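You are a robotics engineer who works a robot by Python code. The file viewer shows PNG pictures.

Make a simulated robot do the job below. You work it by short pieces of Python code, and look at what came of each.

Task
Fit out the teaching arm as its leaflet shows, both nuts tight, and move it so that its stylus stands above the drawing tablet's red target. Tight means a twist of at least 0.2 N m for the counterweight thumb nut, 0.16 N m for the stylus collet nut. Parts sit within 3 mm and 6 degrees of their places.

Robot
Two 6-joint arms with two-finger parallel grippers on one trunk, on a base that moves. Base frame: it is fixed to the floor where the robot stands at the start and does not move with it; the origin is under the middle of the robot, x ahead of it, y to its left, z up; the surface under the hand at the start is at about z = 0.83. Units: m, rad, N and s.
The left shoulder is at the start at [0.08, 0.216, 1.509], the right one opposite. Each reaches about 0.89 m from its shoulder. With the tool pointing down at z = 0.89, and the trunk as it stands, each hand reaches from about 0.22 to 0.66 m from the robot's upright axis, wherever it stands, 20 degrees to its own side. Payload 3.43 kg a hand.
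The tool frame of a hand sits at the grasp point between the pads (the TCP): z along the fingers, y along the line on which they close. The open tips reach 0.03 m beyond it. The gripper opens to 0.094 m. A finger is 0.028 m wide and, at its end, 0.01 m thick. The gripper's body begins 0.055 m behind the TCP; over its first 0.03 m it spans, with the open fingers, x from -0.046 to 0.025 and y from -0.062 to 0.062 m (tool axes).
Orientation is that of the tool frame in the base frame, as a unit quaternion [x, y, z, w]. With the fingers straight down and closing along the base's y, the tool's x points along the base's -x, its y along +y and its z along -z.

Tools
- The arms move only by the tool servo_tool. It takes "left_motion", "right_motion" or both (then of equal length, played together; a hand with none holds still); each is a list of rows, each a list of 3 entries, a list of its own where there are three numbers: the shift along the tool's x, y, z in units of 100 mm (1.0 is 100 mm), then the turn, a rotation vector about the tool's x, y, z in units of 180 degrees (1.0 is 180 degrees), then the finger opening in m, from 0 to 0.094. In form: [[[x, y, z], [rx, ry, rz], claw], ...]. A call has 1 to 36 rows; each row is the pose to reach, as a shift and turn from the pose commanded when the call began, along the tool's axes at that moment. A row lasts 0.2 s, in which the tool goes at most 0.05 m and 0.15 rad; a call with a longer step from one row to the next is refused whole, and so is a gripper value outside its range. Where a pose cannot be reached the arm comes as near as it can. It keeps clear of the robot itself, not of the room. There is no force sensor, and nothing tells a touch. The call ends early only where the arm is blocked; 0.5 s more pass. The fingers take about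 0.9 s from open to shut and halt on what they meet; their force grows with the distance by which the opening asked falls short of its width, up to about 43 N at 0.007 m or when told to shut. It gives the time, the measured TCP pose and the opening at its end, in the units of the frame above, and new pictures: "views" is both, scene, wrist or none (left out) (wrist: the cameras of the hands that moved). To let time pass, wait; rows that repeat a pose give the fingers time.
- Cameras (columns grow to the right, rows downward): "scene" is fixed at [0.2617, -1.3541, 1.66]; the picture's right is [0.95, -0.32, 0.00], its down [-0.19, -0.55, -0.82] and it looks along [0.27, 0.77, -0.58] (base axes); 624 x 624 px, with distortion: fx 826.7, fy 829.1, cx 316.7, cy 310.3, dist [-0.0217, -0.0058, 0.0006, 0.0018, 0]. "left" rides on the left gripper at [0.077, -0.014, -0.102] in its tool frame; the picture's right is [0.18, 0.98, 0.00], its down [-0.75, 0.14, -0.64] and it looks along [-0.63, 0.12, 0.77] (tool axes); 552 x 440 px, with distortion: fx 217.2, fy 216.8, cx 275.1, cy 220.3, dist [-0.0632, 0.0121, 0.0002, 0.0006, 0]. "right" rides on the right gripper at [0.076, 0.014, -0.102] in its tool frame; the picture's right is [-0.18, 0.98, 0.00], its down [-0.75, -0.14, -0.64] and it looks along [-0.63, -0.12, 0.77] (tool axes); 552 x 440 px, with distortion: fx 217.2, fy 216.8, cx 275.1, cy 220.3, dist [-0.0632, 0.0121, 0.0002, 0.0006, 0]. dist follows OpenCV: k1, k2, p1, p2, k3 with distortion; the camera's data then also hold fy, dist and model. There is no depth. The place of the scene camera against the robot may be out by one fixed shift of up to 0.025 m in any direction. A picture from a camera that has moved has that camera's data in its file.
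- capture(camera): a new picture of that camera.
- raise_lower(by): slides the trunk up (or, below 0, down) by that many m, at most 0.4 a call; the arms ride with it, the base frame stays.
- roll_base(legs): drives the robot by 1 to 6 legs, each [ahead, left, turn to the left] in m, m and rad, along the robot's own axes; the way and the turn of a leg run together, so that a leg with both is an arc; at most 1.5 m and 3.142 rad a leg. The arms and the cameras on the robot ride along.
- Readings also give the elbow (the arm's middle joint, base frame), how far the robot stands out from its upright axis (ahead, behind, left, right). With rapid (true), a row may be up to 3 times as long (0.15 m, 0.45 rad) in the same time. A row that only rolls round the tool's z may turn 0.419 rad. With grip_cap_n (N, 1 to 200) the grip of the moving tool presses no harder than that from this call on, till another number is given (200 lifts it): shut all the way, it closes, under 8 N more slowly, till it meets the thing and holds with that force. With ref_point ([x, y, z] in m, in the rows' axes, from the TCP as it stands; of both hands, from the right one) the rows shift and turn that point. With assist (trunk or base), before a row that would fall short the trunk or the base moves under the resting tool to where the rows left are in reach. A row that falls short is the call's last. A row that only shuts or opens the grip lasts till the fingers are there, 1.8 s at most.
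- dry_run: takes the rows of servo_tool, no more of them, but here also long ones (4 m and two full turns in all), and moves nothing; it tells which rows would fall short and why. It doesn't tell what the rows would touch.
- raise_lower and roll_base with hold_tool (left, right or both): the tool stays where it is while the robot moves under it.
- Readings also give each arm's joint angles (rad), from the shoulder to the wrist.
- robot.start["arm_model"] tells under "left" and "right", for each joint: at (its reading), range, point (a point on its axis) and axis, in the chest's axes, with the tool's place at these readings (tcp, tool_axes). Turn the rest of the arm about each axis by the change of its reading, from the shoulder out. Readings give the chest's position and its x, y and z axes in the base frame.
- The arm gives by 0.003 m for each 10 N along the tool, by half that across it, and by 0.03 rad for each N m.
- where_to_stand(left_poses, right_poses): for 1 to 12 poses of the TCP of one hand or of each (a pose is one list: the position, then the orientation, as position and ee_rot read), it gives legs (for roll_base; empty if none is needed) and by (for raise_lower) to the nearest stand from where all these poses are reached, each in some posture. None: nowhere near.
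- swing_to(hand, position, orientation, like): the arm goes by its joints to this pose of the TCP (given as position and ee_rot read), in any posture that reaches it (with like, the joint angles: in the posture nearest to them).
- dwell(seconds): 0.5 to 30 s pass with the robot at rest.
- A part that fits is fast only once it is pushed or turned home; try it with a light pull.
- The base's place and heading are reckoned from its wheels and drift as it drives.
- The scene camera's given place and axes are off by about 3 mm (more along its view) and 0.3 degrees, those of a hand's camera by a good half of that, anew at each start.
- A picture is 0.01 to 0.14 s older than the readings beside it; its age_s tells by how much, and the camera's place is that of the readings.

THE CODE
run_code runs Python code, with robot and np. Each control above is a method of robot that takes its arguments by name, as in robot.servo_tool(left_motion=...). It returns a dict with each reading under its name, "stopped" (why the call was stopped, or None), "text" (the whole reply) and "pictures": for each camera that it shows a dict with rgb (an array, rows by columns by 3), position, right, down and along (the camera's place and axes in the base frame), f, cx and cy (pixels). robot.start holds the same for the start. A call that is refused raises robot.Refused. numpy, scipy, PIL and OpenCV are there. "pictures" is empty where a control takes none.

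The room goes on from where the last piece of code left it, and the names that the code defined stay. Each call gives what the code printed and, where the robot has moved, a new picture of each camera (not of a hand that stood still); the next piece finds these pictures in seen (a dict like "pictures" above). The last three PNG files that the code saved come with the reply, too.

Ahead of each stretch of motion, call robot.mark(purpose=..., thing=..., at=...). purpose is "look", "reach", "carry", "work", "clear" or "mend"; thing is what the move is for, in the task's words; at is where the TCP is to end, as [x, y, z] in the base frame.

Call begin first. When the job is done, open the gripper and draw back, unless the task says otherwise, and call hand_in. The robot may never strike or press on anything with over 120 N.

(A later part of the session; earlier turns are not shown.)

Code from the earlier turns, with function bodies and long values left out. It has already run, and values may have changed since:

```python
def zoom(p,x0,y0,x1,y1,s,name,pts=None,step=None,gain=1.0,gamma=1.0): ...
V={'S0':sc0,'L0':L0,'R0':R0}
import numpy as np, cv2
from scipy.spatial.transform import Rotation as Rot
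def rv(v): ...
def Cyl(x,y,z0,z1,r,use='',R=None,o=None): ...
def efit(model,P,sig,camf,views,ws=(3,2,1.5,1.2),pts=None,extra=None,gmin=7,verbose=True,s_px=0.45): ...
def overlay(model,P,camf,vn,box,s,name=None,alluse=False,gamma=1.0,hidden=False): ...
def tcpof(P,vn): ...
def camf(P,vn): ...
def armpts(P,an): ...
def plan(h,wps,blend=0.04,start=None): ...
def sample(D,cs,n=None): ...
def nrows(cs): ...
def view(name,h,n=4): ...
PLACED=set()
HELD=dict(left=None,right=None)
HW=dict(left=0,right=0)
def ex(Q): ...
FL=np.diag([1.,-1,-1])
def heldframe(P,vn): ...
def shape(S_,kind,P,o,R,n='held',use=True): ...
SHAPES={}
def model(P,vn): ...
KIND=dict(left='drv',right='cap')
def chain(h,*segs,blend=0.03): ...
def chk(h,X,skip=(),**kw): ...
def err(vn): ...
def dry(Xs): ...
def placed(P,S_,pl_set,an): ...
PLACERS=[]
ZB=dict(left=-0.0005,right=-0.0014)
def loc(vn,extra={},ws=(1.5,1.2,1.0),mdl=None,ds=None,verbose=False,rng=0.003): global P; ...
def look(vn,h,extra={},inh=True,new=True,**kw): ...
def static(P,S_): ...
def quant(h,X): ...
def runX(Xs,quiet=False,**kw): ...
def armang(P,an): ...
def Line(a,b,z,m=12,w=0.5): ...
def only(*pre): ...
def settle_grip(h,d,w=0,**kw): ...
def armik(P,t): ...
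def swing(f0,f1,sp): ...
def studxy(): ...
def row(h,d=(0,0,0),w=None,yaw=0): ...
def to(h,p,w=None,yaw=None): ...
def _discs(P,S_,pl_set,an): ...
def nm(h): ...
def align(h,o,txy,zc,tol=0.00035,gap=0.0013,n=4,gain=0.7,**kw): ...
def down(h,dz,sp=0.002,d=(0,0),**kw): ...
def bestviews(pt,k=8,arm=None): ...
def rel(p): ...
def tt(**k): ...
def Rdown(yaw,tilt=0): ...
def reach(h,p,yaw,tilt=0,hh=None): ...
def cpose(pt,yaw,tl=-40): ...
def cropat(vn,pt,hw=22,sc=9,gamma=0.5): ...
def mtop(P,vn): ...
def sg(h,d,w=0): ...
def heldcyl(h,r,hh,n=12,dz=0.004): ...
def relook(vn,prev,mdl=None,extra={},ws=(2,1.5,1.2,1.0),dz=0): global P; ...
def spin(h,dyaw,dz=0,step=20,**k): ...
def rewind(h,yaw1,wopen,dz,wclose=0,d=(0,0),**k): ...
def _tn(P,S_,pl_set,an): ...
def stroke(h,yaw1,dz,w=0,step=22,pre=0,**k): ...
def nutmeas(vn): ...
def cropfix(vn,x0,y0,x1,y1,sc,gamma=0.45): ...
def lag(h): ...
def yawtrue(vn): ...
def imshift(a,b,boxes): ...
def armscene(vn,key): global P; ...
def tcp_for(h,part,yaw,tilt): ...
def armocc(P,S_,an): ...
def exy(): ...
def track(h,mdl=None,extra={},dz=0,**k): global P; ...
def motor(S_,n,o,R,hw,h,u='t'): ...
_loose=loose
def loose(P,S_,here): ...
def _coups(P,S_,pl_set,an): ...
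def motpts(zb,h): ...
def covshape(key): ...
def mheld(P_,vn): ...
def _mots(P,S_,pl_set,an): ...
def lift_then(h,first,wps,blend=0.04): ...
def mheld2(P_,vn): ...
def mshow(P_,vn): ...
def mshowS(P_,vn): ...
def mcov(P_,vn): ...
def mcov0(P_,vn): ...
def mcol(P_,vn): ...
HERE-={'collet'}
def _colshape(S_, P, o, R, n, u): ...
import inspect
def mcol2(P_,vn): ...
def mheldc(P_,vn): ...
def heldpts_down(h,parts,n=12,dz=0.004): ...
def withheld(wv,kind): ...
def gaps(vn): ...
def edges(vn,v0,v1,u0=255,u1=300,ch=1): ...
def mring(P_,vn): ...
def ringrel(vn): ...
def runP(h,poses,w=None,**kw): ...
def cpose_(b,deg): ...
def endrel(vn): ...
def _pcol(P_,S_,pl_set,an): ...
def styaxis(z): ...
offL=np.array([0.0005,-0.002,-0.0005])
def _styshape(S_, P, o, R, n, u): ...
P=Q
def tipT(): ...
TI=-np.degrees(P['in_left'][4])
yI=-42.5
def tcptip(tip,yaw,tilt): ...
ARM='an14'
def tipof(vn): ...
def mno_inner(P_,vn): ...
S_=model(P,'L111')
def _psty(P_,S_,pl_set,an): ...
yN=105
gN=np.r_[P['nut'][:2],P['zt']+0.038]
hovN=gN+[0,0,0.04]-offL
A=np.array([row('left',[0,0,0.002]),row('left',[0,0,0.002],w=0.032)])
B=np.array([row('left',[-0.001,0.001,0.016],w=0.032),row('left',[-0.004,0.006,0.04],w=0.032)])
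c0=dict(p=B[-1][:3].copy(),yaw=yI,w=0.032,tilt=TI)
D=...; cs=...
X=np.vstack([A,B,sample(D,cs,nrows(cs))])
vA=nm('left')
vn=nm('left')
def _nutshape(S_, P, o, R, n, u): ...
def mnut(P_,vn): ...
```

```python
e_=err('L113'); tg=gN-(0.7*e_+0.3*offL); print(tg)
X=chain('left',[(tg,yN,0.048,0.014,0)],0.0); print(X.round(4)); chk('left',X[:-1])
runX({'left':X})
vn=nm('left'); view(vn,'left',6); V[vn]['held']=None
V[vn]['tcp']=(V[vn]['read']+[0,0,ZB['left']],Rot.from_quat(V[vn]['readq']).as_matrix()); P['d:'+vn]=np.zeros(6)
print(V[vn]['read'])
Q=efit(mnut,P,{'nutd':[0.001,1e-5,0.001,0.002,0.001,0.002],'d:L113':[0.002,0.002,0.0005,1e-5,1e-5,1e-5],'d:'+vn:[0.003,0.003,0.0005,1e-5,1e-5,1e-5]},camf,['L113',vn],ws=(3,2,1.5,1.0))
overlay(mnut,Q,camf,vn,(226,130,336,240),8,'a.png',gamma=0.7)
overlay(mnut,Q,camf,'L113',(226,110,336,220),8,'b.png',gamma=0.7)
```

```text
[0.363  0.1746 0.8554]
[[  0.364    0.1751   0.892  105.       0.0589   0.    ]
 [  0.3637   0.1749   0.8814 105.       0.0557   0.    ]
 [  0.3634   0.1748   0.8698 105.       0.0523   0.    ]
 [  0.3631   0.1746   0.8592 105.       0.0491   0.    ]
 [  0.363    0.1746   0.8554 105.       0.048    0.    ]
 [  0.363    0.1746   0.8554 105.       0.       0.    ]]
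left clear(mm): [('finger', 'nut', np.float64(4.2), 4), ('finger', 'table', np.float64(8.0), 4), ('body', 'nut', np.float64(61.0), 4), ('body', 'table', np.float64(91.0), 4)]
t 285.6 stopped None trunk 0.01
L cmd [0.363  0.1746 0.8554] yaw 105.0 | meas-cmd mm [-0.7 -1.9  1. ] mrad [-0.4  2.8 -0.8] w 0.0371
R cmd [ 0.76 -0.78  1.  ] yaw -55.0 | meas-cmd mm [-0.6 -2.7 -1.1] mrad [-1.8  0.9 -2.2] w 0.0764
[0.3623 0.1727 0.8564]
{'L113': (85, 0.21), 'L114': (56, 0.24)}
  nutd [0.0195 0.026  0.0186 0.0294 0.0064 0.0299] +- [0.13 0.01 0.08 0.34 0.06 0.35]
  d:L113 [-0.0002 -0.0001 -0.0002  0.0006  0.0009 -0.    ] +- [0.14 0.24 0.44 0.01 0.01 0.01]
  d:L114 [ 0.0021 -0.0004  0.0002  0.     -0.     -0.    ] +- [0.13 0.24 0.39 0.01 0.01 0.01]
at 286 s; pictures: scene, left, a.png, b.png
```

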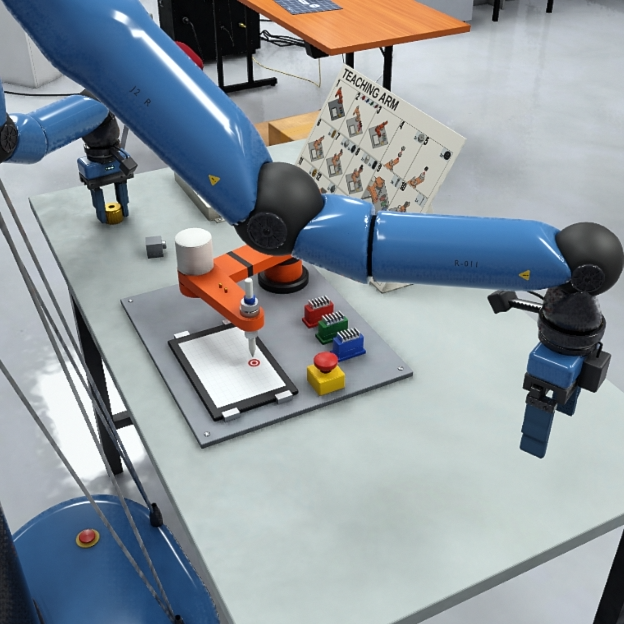

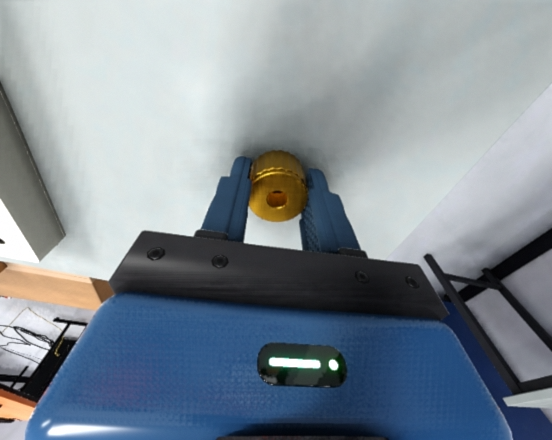

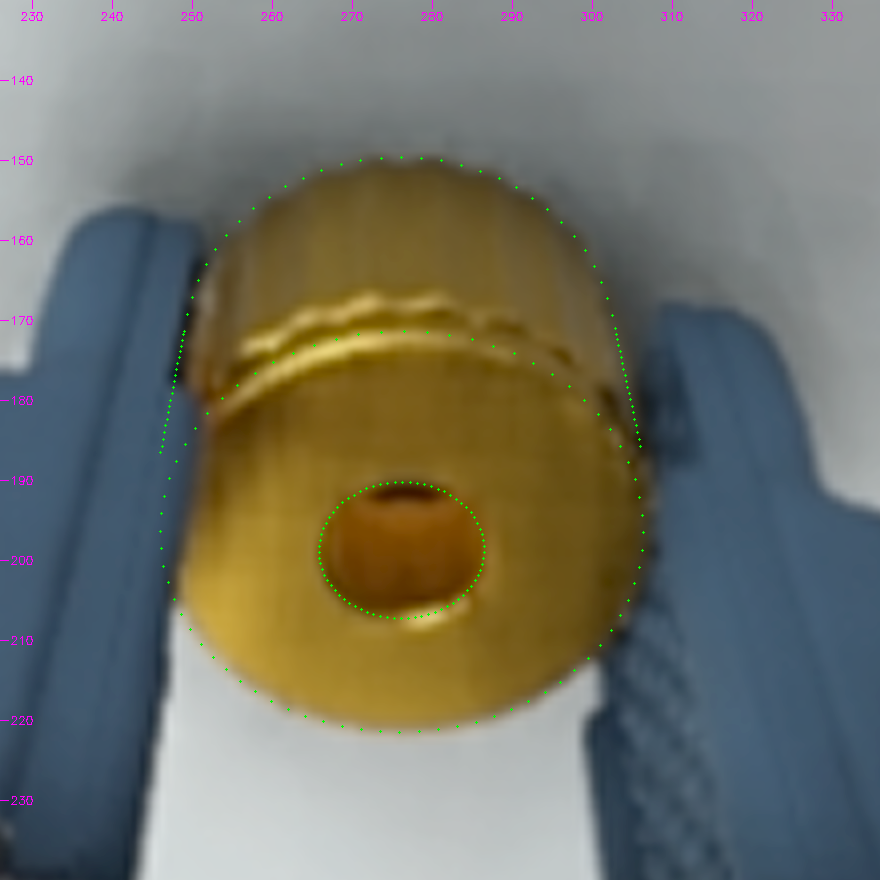

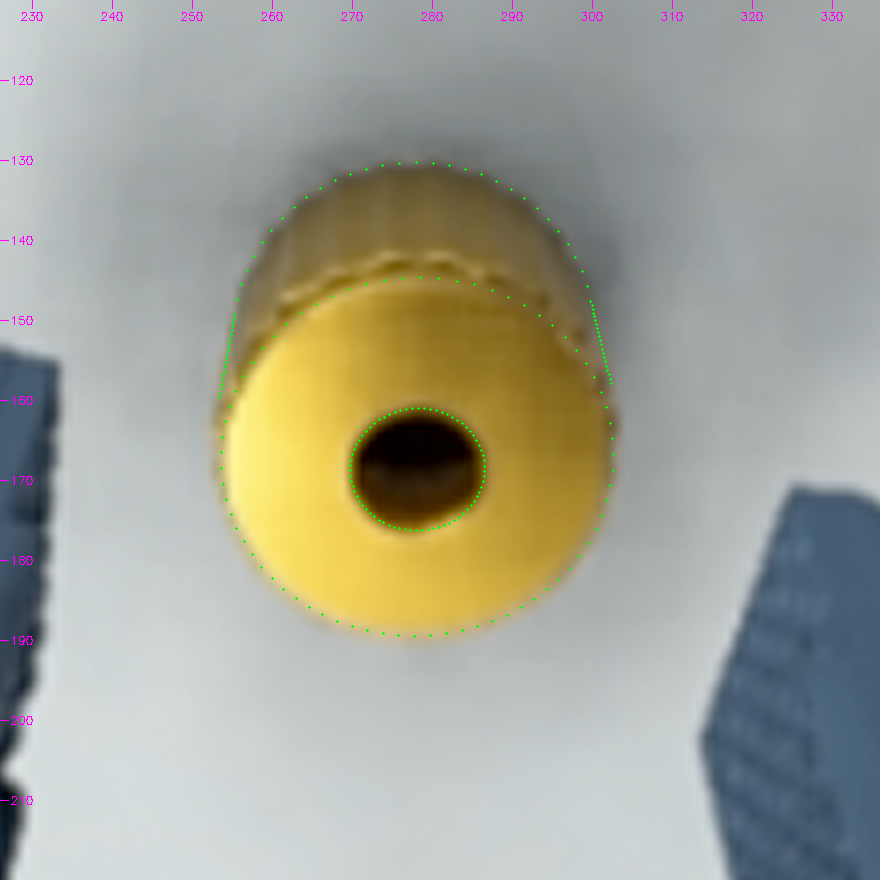

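```python
P=Q
p_,R_=tcpof(P,'L114'); q3=R_.T@(np.r_[P['nut'][:2],P['zt']]-p_); a_=(R_@FL).T@np.array([0,0,1.]); rvv=np.cross([0,0,1],a_); P['in_left']=np.r_[q3,0,rvv[1],0]; print(P['in_left'],rvv)
KIND['left']='nut'; HERE.discard('nut'); HW['left']=0.038; HELD['left']=heldcyl('left',0.0195,0.03)
yT=122
def stytop():
    t_=armpts(P,P[ARM])[2]; R=rv([P['styp'][2],P['styp'][3],0]); return np.r_[t_+P['styp'][:2],P['zcol']]+R[:,2]*(P['styd'][1]-P['styd'][3])
print(stytop())
hov=tcp_for('left',stytop()+[0,0,0.006],yT,0)-np.array([0.0007,-0.0015,-0.001]); print(hov,reach('left',hov,yT))
X=lift_then('left',[[0,0,0.008],[0.002,-0.004,0.03]],[([0.39,0.11,0.935],108,0,0.045),([0.50,-0.08,1.0],113,0,0.048),([0.54,-0.2,1.026],117,0,0.048),([0.53,-0.32,1.036],120,0,0.04),(hov,yT,0,0.025)],blend=0.06)
print(X.round(3)); chk('left',X); dry({'left':X})
```

```text
[-0.0008 -0.0005  0.0387  0.     -0.0004  0.    ] [ 0.0028 -0.0004  0.    ]
[ 0.5052 -0.3895  0.9869]
[ 0.5046 -0.3889  1.0325] (array([-0.98,  0.32,  0.  ,  1.6 ,  0.  , -1.92,  2.87]), np.float64(0.0))
[[  0.363   0.175   0.863 105.      0.      0.   ]
 [  0.365   0.171   0.885 105.      0.      0.   ]
 [  0.37    0.16    0.894 105.541   0.      0.   ]
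 [  0.382   0.129   0.918 107.011   0.      0.   ]
 [  0.401   0.093   0.939 108.365   0.      0.   ]
 [  0.422   0.054   0.954 109.474   0.      0.   ]
 [  0.445   0.015   0.968 110.51    0.      0.   ]
 [  0.468  -0.025   0.981 111.546   0.      0.   ]
 [  0.49   -0.065   0.994 112.649   0.      0.   ]
 [  0.508  -0.107   1.005 113.926   0.      0.   ]
 [  0.523  -0.151   1.015 115.357   0.      0.   ]
 [  0.533  -0.194   1.023 116.702   0.      0.   ]
 [  0.536  -0.235   1.029 117.867   0.      0.   ]
 [  0.534  -0.274   1.032 118.861   0.      0.   ]
 [  0.529  -0.307   1.034 119.714   0.      0.   ]
 [  0.523  -0.336   1.035 120.472   0.      0.   ]
 [  0.515  -0.36    1.034 121.16    0.      0.   ]
 [  0.507  -0.381   1.033 121.776   0.      0.   ]
 [  0.505  -0.389   1.033 122.      0.      0.   ]]
left clear(mm): [('held', 'table', np.float64(7.3), 0), ('held', 'pstyt', np.float64(9.2), 17), ('finger', 'table', np.float64(16.0), 0), ('finger', 'pstyt', np.float64(17.1), 16)]
every row is in reach
at 286 s; pictures: scene
```

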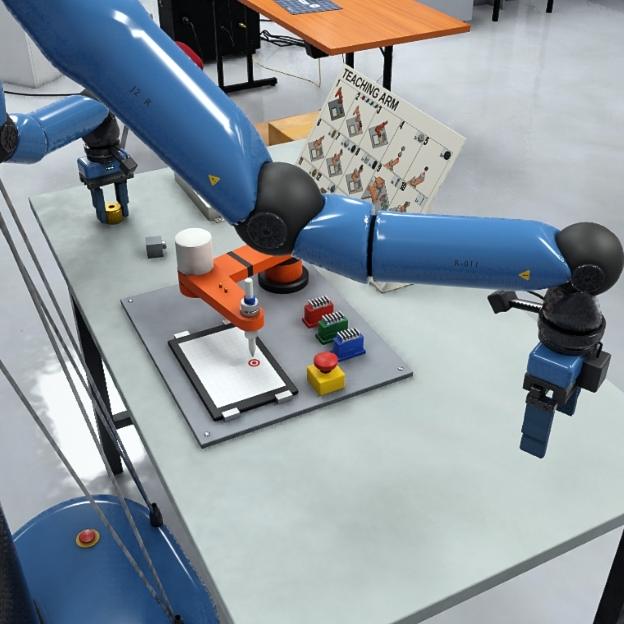

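```python
robot.mark(purpose='carry',thing='collet nut',at=[0.5046,-0.3889,0.98])
runX({'left':X})
P['an15']=P['an14'].copy(); ARM='an15'
vn=nm('left'); o=look(vn,'left',extra={'an15':0.002},ws=(2.5,2,1.5,1.2,1.0))
view('S34','scene',8)
def nutrel(vn):
    o_,Rh=heldframe(P,vn); t_=armpts(P,P[ARM])[2]; top=o_+Rh[:,2]*0.03
    print('nut bottom',o_.round(4),'axis',Rh[:,2].round(4),'holder',t_.round(4),'bottom-holder',((o_[:2]-t_)*1000).round(2),'hole-stylus top',((top-stytop())*1000).round(2)); return o_
nutrel(vn)
overlay(model,P,camf,vn,(236,100,316,230),8,'a.png',gamma=0.8)
overlay(withheld(vn,'nut'),P,camf,'S34',(220,245,280,330),12,'c.png',gamma=0.8)
```

```text
t 289.9 stopped None trunk 0.01
L cmd [ 0.5046 -0.3889  1.0325] yaw 122.0 | meas-cmd mm [ 1.8 -2.5  2. ] mrad [3.7 2.5 4.5] w 0.0371
R cmd [ 0.76 -0.78  1.  ] yaw -55.0 | meas-cmd mm [-0.5 -2.7 -1.2] mrad [-1.8  0.9 -2.2] w 0.0764
L115 true [ 0.5076 -0.3913  1.0323] true-cmd [ 3.  -2.4 -0.3] [0.  3.3 3.6] true-read [ 1.2  0.1 -1.7 -3.6  0.8 -0.9] {'an15': array([ 3.5322, -1.261 ]), 'in_left': array([-0.0007, -0.0002,  0.0387, -0.    , -0.0004, -0.    ])} n 579
  held part at [ 0.5072 -0.3906  0.9936] yaw 122.21
nut bottom [ 0.5072 -0.3906  0.9936] axis [0.0031 0.0003 1.    ] holder [ 0.504  -0.3888] bottom-holder [ 3.29 -1.78] hole-stylus top [ 1.91 -1.07 36.74]
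at 290 s; pictures: scene, left, a.png, c.png
```

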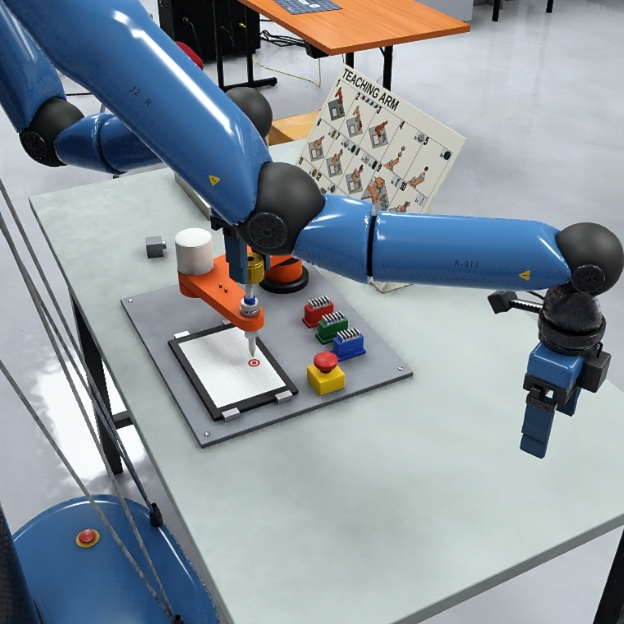

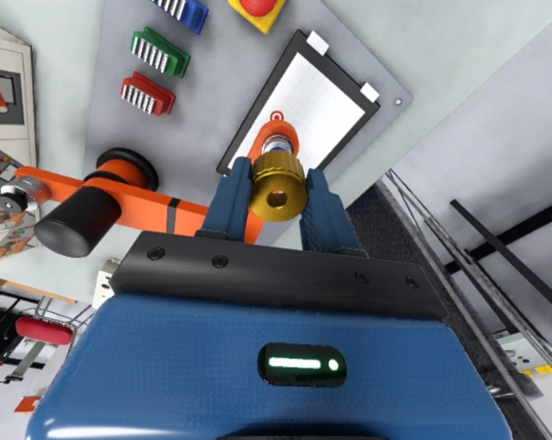

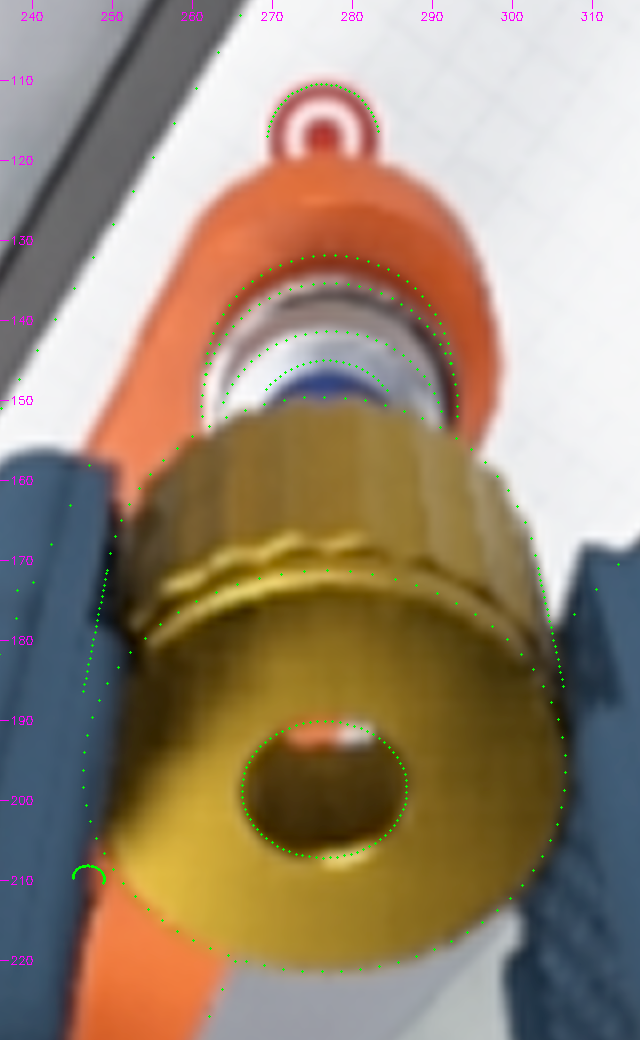

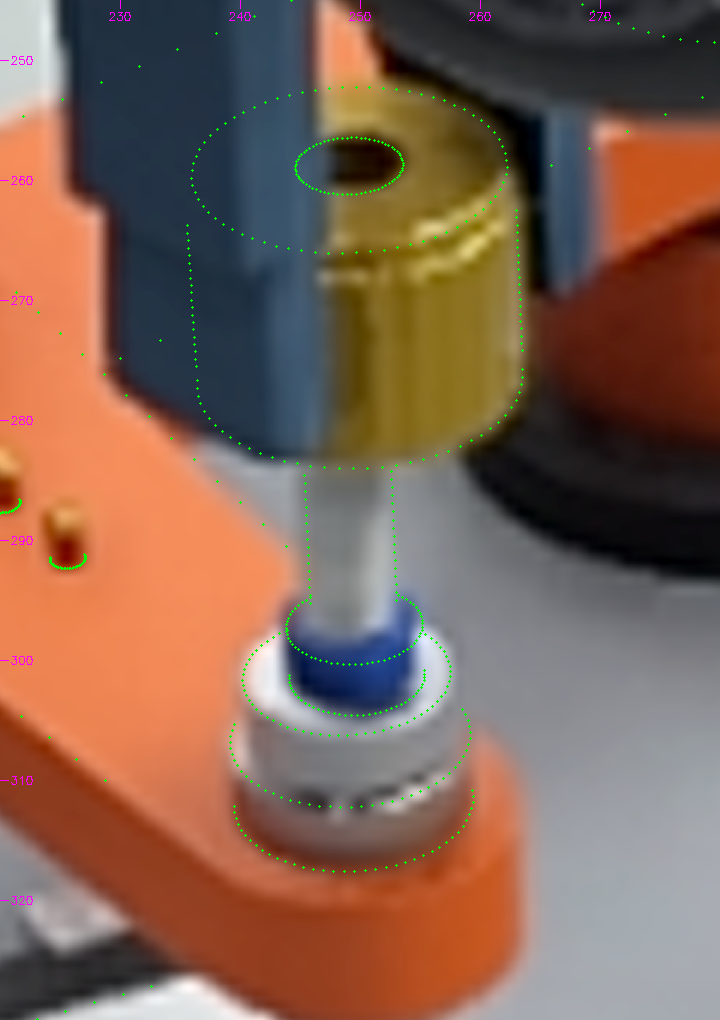

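```python
def msty(P_,vn):
    S_=model(P_,vn)
    if vn=='S34': shape(S_,'nut',P_,*heldframe(P_,'L115'))
    for k in S_: S_[k]=dict(S_[k],use=S_[k]['use'] if k.startswith(('psty','pcol','ring')) and not k.startswith('pcov') else '')
    return S_
V['L112']['arm']='an15'; V['S33']['arm']='an15'
P['styd0']=P['styd'].copy()
Q=efit(msty,P,{'styp':[0.001,0.001,0.015,0.015],'zcol':0.001,'an15':0.002,'styd':[1e-6,0.001,1e-6,1e-6,0.0005]},camf,['L112','L115','S33'],ws=(2,1.5,1.2,1.0))
P_old=P; P=Q; print(stytop(),armpts(P,P[ARM])[2]); nutrel('L115')
overlay(model,P,camf,'L115',(246,120,306,170),14,'a.png',gamma=0.8)
overlay(model,P,camf,'L112',(246,100,316,200),9,'b.png',gamma=0.8)
overlay(model,P,camf,'S33',(230,270,275,325),16,'c.png',gamma=0.8)
```

```text
{'L112': (132, 0.29), 'L115': (57, 0.23), 'S33': (131, 0.16)}
  styp [ 0.0005  0.      0.0001 -0.0016] +- [0.1  0.12 4.25 2.8 ]
  zcol 0.9508 +- [0.12]
  an15 [ 3.5334 -1.2606] +- [0.32 0.33]
  styd [0.0052 0.9613 0.0083 0.9241 0.9319] +- [0.   0.19 0.   0.   0.24]
[ 0.5045 -0.389   0.9879] [ 0.5041 -0.389 ]
nut bottom [ 0.5072 -0.3906  0.9936] axis [0.0031 0.0003 1.    ] holder [ 0.5041 -0.389 ] bottom-holder [ 3.15 -1.6 ] hole-stylus top [ 2.83 -1.63 35.66]
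at 290 s; pictures: a.png, b.png, c.png
```

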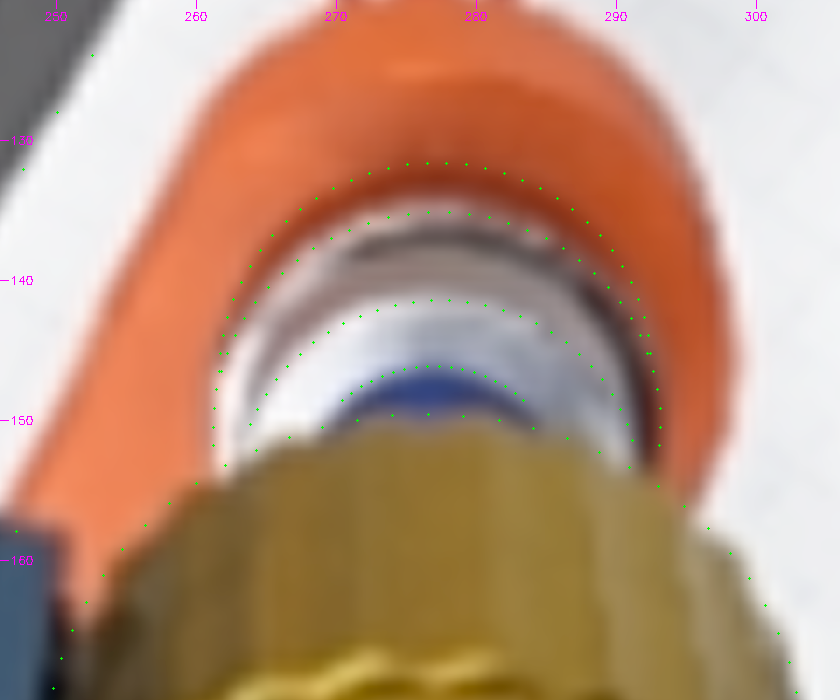

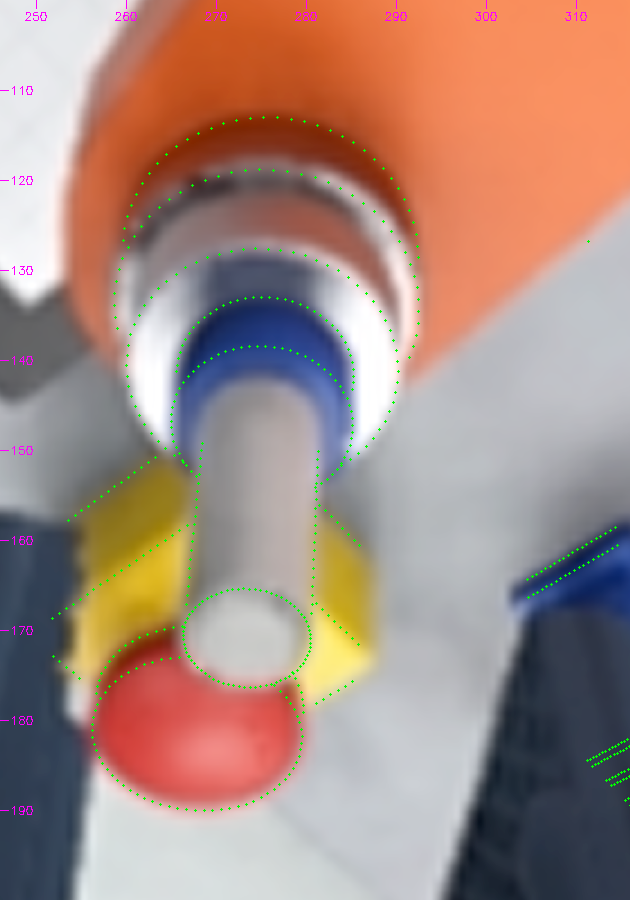

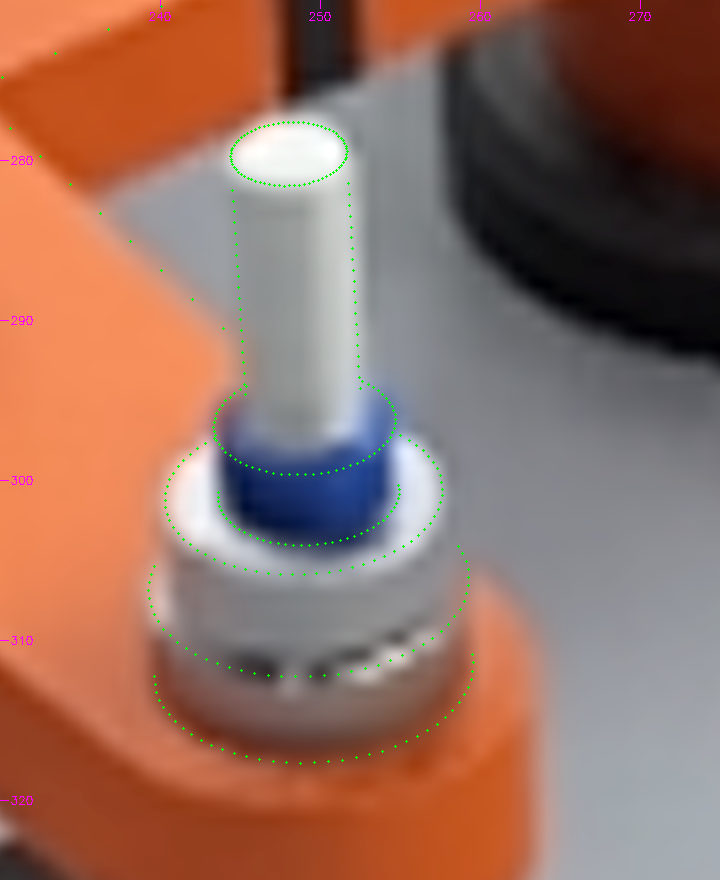

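```python
runX({'left':np.array([row('left',[-0.002,0.0012,-0.006]),row('left',[-0.0023,0.0013,-0.017]),row('left',[-0.0023,0.0013,-0.025])])})
o=track('left',extra={'an15':0.001}); vn=list(V)[-1]; nutrel(vn)
view('S35','scene',8)
overlay(model,P,camf,vn,(236,110,316,230),8,'a.png',gamma=0.8)
overlay(withheld(vn,'nut'),P,camf,'S35',(220,255,280,330),12,'c.png',gamma=0.8)
```

```text
t 290.9 stopped None trunk 0.01
L cmd [ 0.5023 -0.3876  1.0075] yaw 122.0 | meas-cmd mm [ 1.9 -2.3  0.7] mrad [6.4 3.3 4.5] w 0.0371
R cmd [ 0.76 -0.78  1.  ] yaw -55.0 | meas-cmd mm [-0.5 -2.8 -1.2] mrad [-1.8  0.9 -2.2] w 0.0764
L116 true [ 0.5052 -0.3907  1.0071] true-cmd [ 2.9 -3.1 -0.5] [1.5 2.9 3.3] true-read [ 1.  -0.8 -0.6 -5.  -0.4 -1.2] {'an15': array([ 3.5334, -1.2608])} n 477  | other n 476
   held/tcp [ 0.5048 -0.3899  0.9684]
nut bottom [ 0.5048 -0.3899  0.9684] axis [ 0.0028 -0.0011  1.    ] holder [ 0.5041 -0.389 ] bottom-holder [ 0.76 -0.92] hole-stylus top [ 0.43 -0.99 10.45]
at 291 s; pictures: scene, left, a.png, c.png
```

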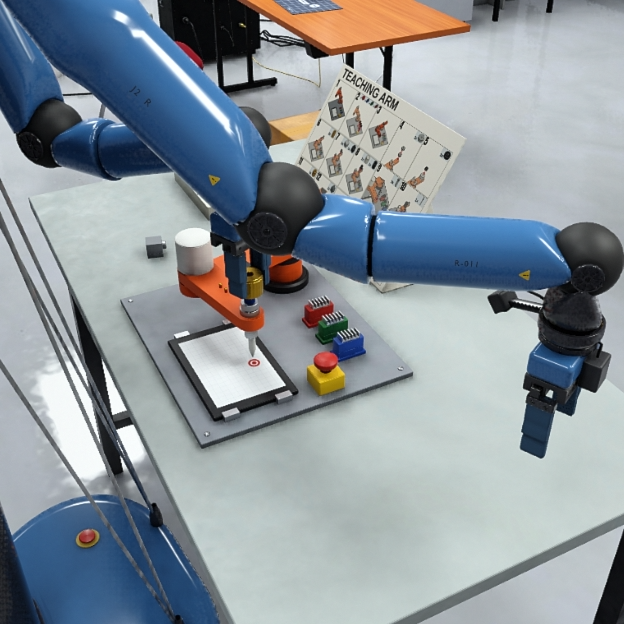

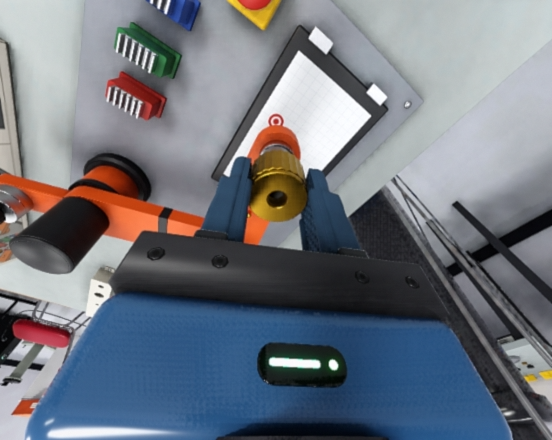

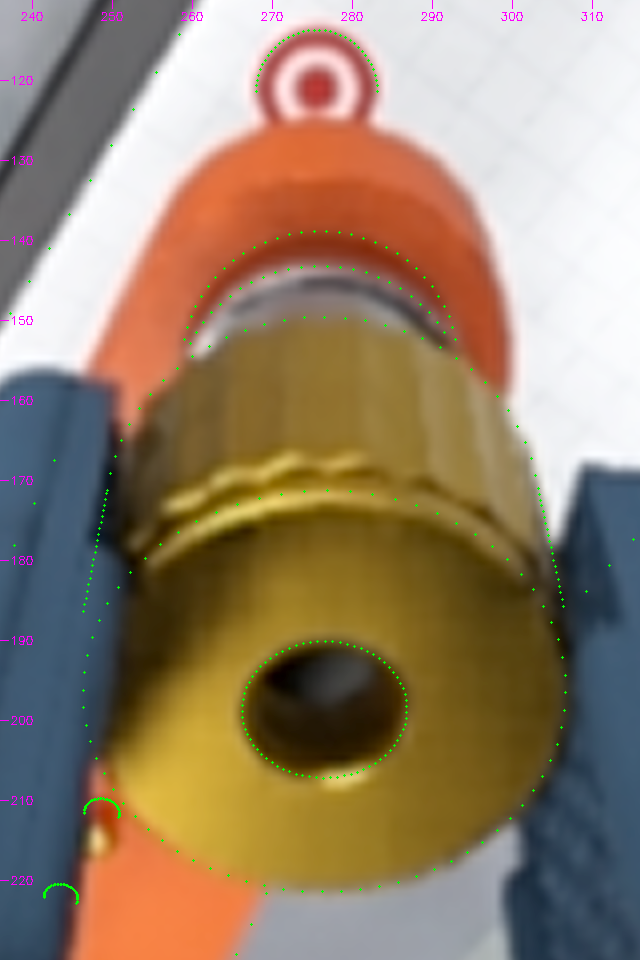

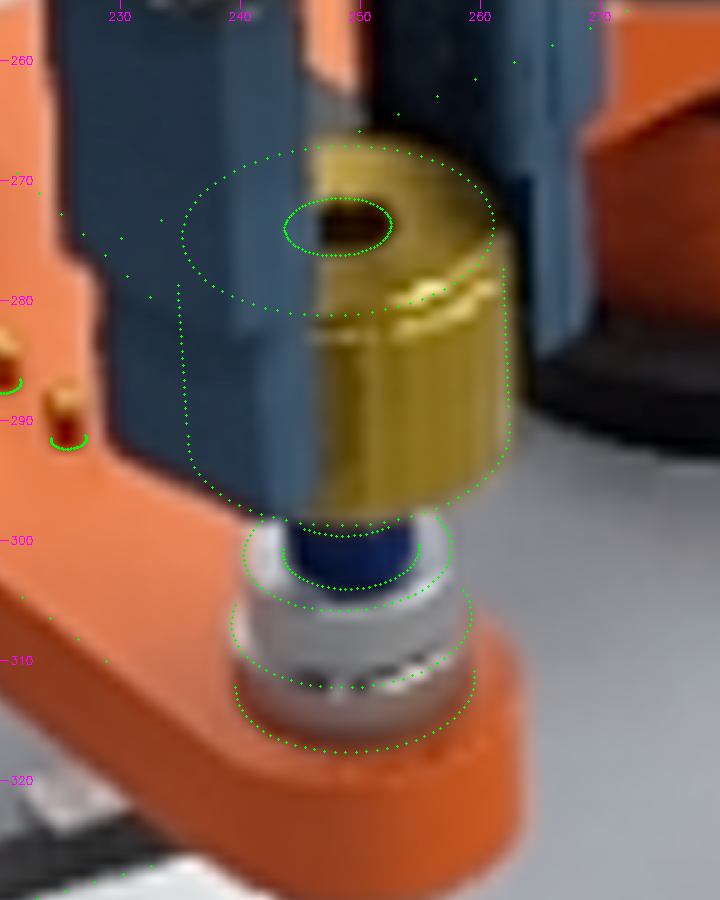

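```python
runX({'left':np.array([row('left',[-0.0006,0.0007,-0.002]),row('left',[-0.0006,0.0007,-0.006]),row('left',[-0.0006,0.0007,-0.009])])})
o=track('left',extra={'an15':0.001}); vn=list(V)[-1]; nutrel(vn)
overlay(model,P,camf,vn,(236,110,316,230),8,'a.png',gamma=0.8)
zoom(V[vn],256,180,296,220,20,'b.png',step=5,gamma=0.5)
```

```text
t 291.8 stopped None trunk 0.01
L cmd [ 0.5017 -0.3869  0.9985] yaw 122.0 | meas-cmd mm [ 1.9 -3.6  1.6] mrad [6.4 3.3 4.5] w 0.0371
R cmd [ 0.76 -0.78  1.  ] yaw -55.0 | meas-cmd mm [-0.6 -2.7 -1.1] mrad [-1.8  0.9 -2.2] w 0.0764
L117 true [ 0.504  -0.3904  0.9982] true-cmd [ 2.4 -3.5 -0.3] [3.4 3.9 3.6] true-read [ 0.4  0.1 -1.4 -3.   0.6 -0.9] {'an15': array([ 3.5329, -1.2611])} n 449  | other n 449
   held/tcp [ 0.5036 -0.3896  0.9595]
nut bottom [ 0.5036 -0.3896  0.9595] axis [ 0.0037 -0.003   1.    ] holder [ 0.504  -0.3889] bottom-holder [-0.35 -0.63] hole-stylus top [-0.65 -0.77  1.58]
at 292 s; pictures: scene, left, a.png, b.png
```

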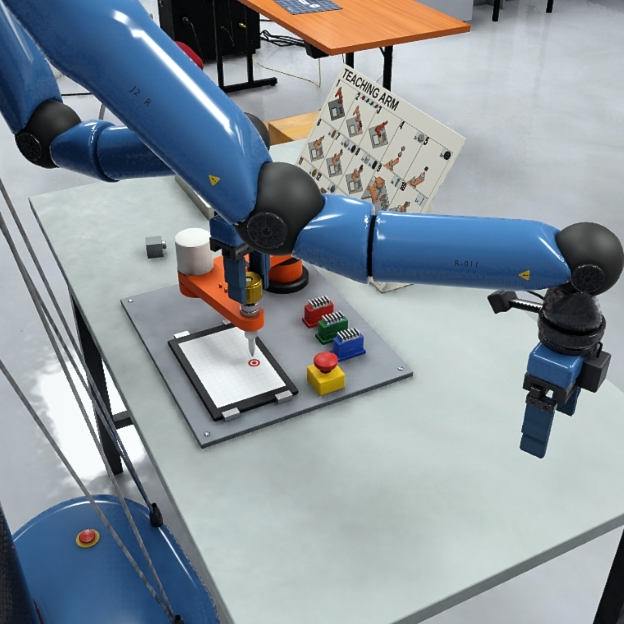

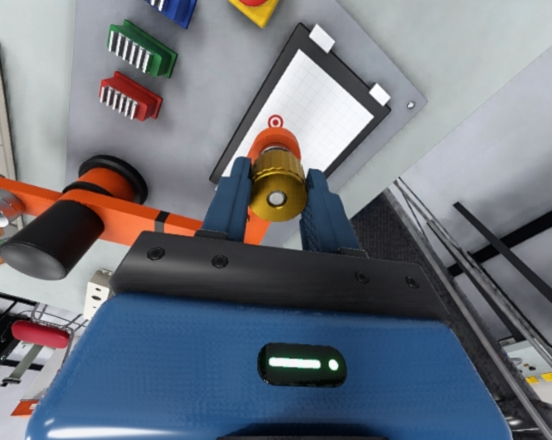

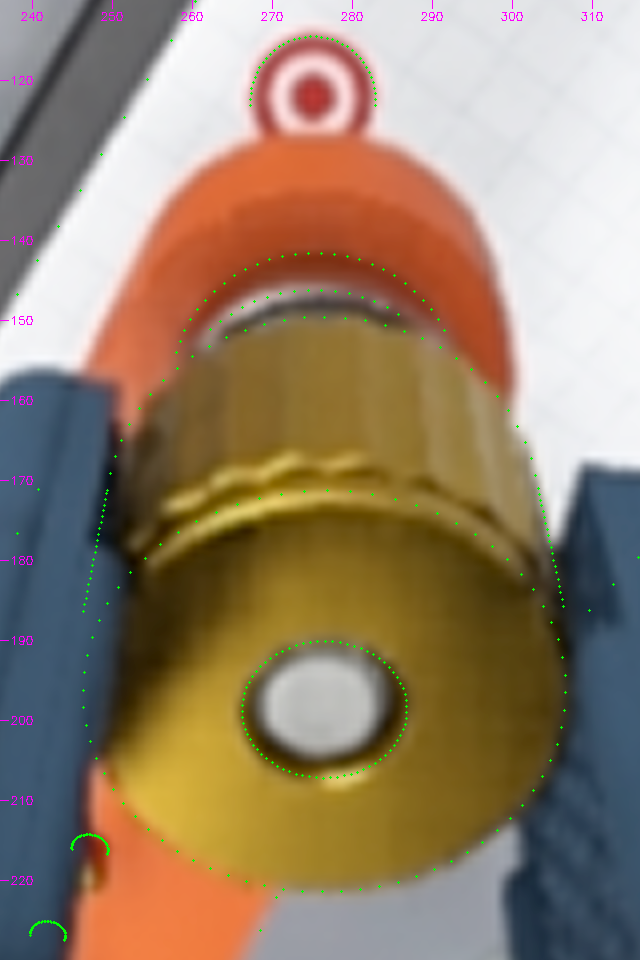

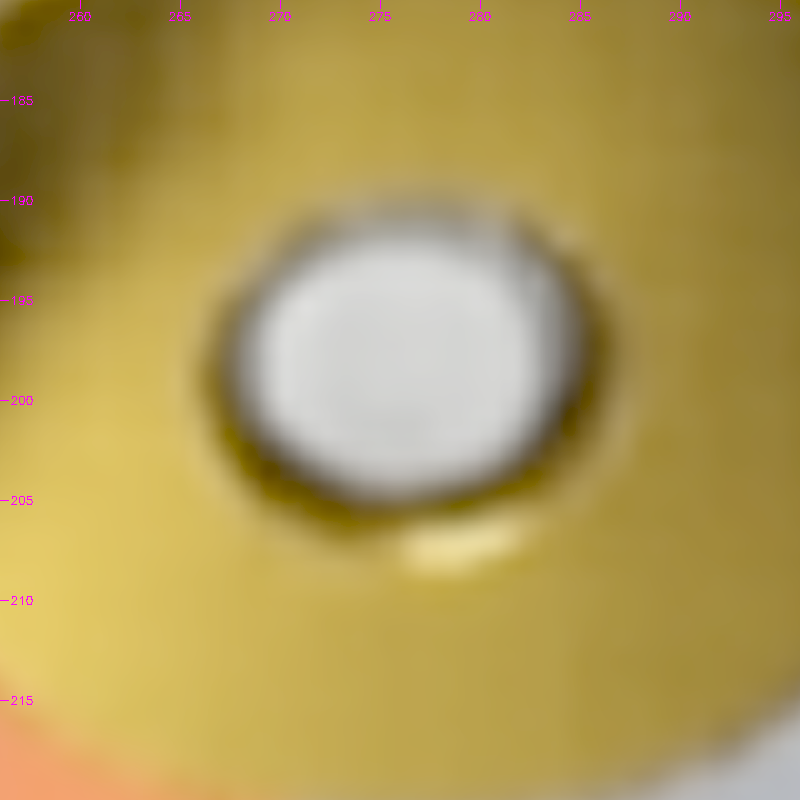

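```python
runX({'left':np.array([row('left',[0.0003,0.0005,-0.004]),row('left',[0.0003,0.0005,-0.009]),row('left',[0.0003,0.0005,-0.012])])})
def mnutview(P_,vn):
    S_=model(P_,vn); S_['heldh']['use']=''; return S_
o=track('left',extra={'an15':0.001}); vn=list(V)[-1]; nutrel(vn)
view('S36','scene',8)
overlay(model,P,camf,vn,(236,110,316,230),8,'a.png',gamma=0.8)
overlay(withheld(vn,'nut'),P,camf,'S36',(220,265,280,340),12,'c.png',gamma=0.8)
```

```text
t 292.9 stopped None trunk 0.01
L cmd [ 0.502  -0.3864  0.9865] yaw 122.0 | meas-cmd mm [ 1.4 -3.4  1.7] mrad [3.7 2.5 6.3] w 0.0371
R cmd [ 0.76 -0.78  1.  ] yaw -55.0 | meas-cmd mm [-0.6 -2.7 -1.1] mrad [-1.8  0.9 -2.2] w 0.0764
L118 true [ 0.5043 -0.3896  0.986 ] true-cmd [ 2.3 -3.3 -0.5] [-1.   3.1  3.1] true-read [ 0.9  0.2 -1.7 -4.7  0.6 -3.2] n 432 {'an15': array([ 3.5329, -1.2613])} | other n 430
   held/tcp [ 0.5039 -0.389   0.9473]
nut bottom [ 0.5039 -0.389   0.9473] axis [0.0029 0.0013 1.    ] holder [ 0.504 -0.389] bottom-holder [-0.04 -0.01] hole-stylus top [ -0.36  -0.02 -10.63]
at 293 s; pictures: scene, left, a.png, c.png
```

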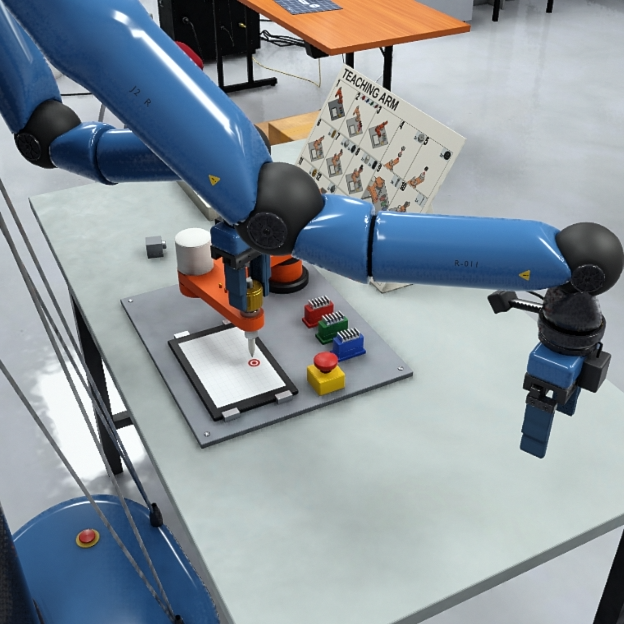

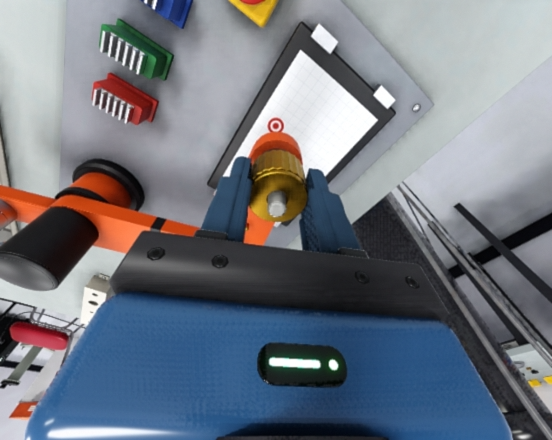

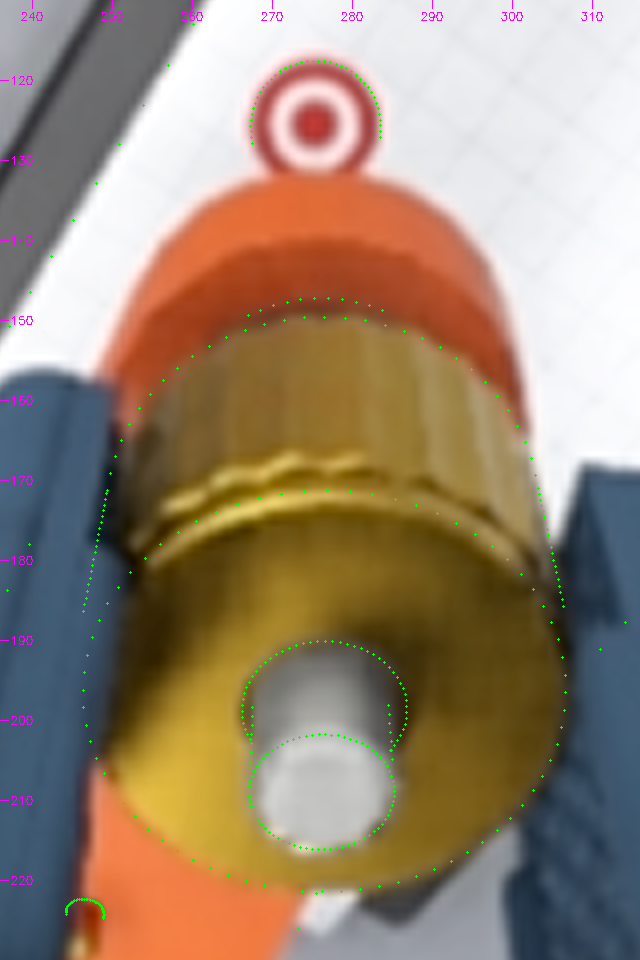

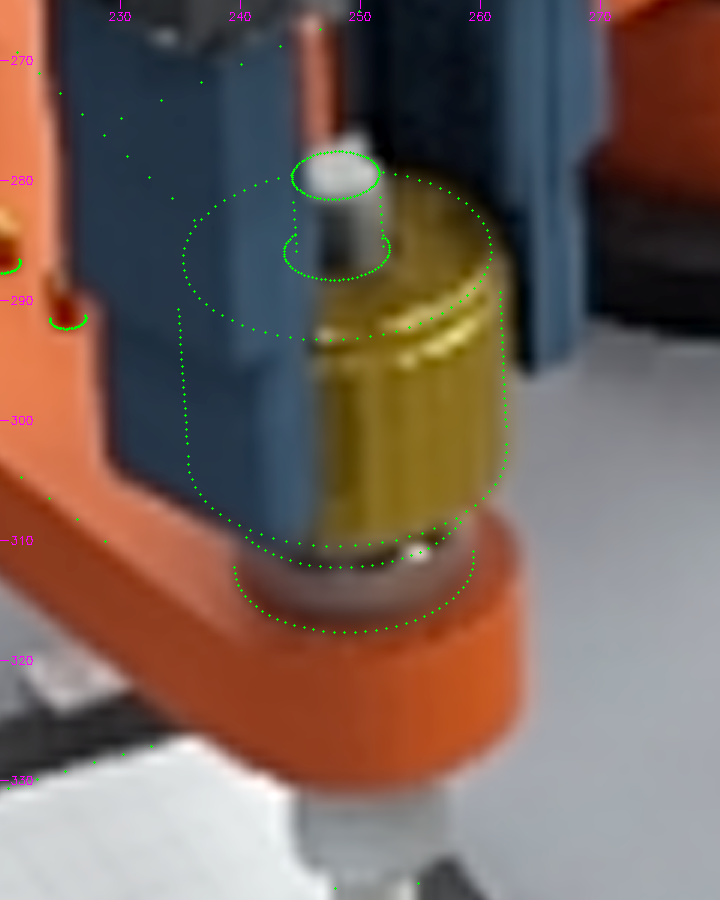

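```python
runX({'left':np.array([row('left',[0,0,-0.004]),row('left',[0,0,-0.007]),row('left',[0,0,-0.009])])})
o=track('left',extra={'an15':0.001}); vn=list(V)[-1]; nutrel(vn)
view('S37','scene',8)
overlay(withheld(vn,'nut'),P,camf,'S37',(220,265,280,340),12,'c.png',gamma=0.8)
```

```text
t 293.8 stopped None trunk 0.01
L cmd [ 0.502  -0.3864  0.9775] yaw 122.0 | meas-cmd mm [ 1.8 -2.7  1.3] mrad [3.7 2.5 6.3] w 0.0371
R cmd [ 0.76 -0.78  1.  ] yaw -55.0 | meas-cmd mm [-0.5 -2.7 -1.2] mrad [-1.8  0.9 -2.2] w 0.0764
L119 true [ 0.5037 -0.3893  0.977 ] true-cmd [ 1.8 -2.9 -0.5] [1.6 4.4 4.1] true-read [-0.1 -0.2 -1.3 -2.1  1.9 -2.1] {'an15': array([ 3.5328, -1.2629])} n 414  | other n 414
   held/tcp [ 0.5033 -0.3885  0.9383]
nut bottom [ 0.5033 -0.3885  0.9383] axis [ 0.0042 -0.0012  1.    ] holder [ 0.5037 -0.389 ] bottom-holder [-0.37  0.51] hole-stylus top [ -0.66   0.43 -19.58]
at 294 s; pictures: scene, left, c.png
```

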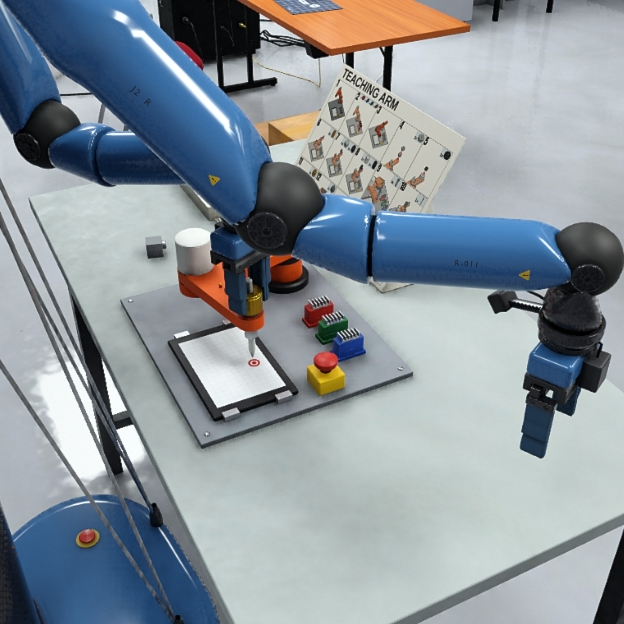

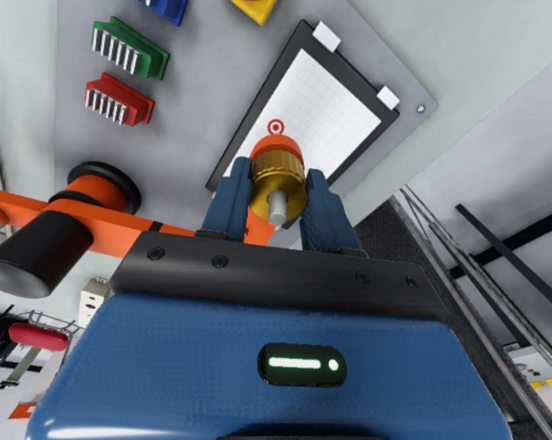

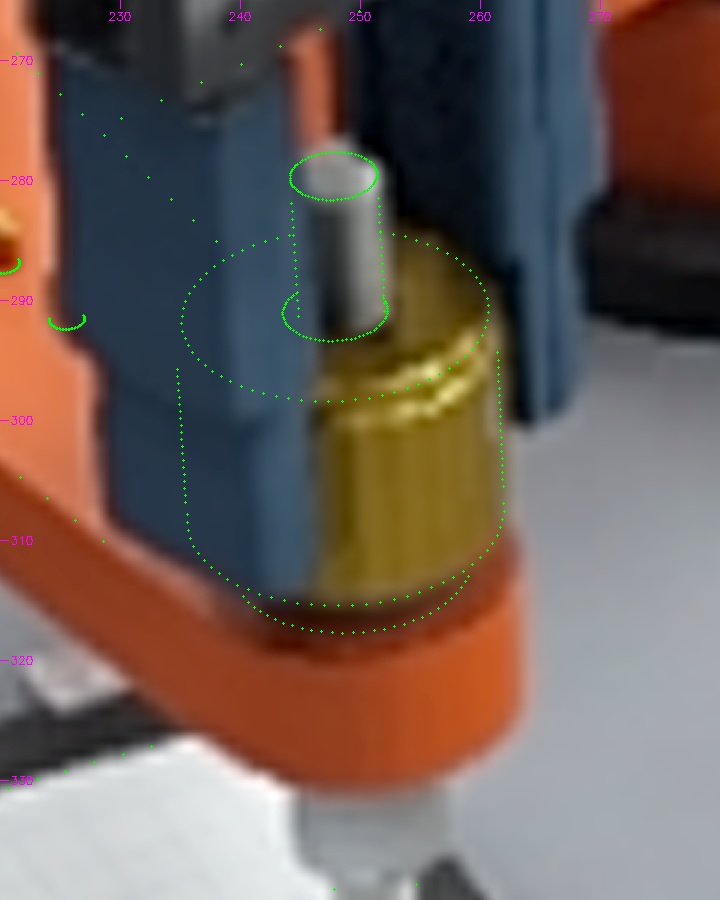

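```python
robot.mark(purpose='work',thing='collet nut',at=[0.5022,-0.3866,0.972])
runX({'left':np.array([row('left',[0.0002,-0.0002,-0.002]),row('left',[0.0002,-0.0002,-0.0035])])})
o=track('left',extra={'an15':0.001}); vn=list(V)[-1]; nutrel(vn)
```

```text
t 294.3 stopped None trunk 0.01
L cmd [ 0.5022 -0.3866  0.974 ] yaw 122.0 | meas-cmd mm [ 1.  -2.2  2.3] mrad [3.7 2.5 6.3] w 0.0371
R cmd [ 0.76 -0.78  1.  ] yaw -55.0 | meas-cmd mm [-0.8 -2.3 -0.7] mrad [-1.8  0.9 -2.2] w 0.0764
L120 true [ 0.5034 -0.389   0.9752] true-cmd [ 1.3 -2.4  1.1] [0.8 3.2 3.9] true-read [ 0.2 -0.2 -0.6 -2.9  0.6 -2.3] {'an15': array([ 3.533 , -1.2633])} n 409  | other n 407
   held/tcp [ 0.5031 -0.3883  0.9365]
nut bottom [ 0.5031 -0.3883  0.9365] axis [ 0.003  -0.0005  1.    ] holder [ 0.5037 -0.3891] bottom-holder [-0.56  0.79] hole-stylus top [ -0.88   0.73 -21.46]
at 294 s; pictures: scene
```

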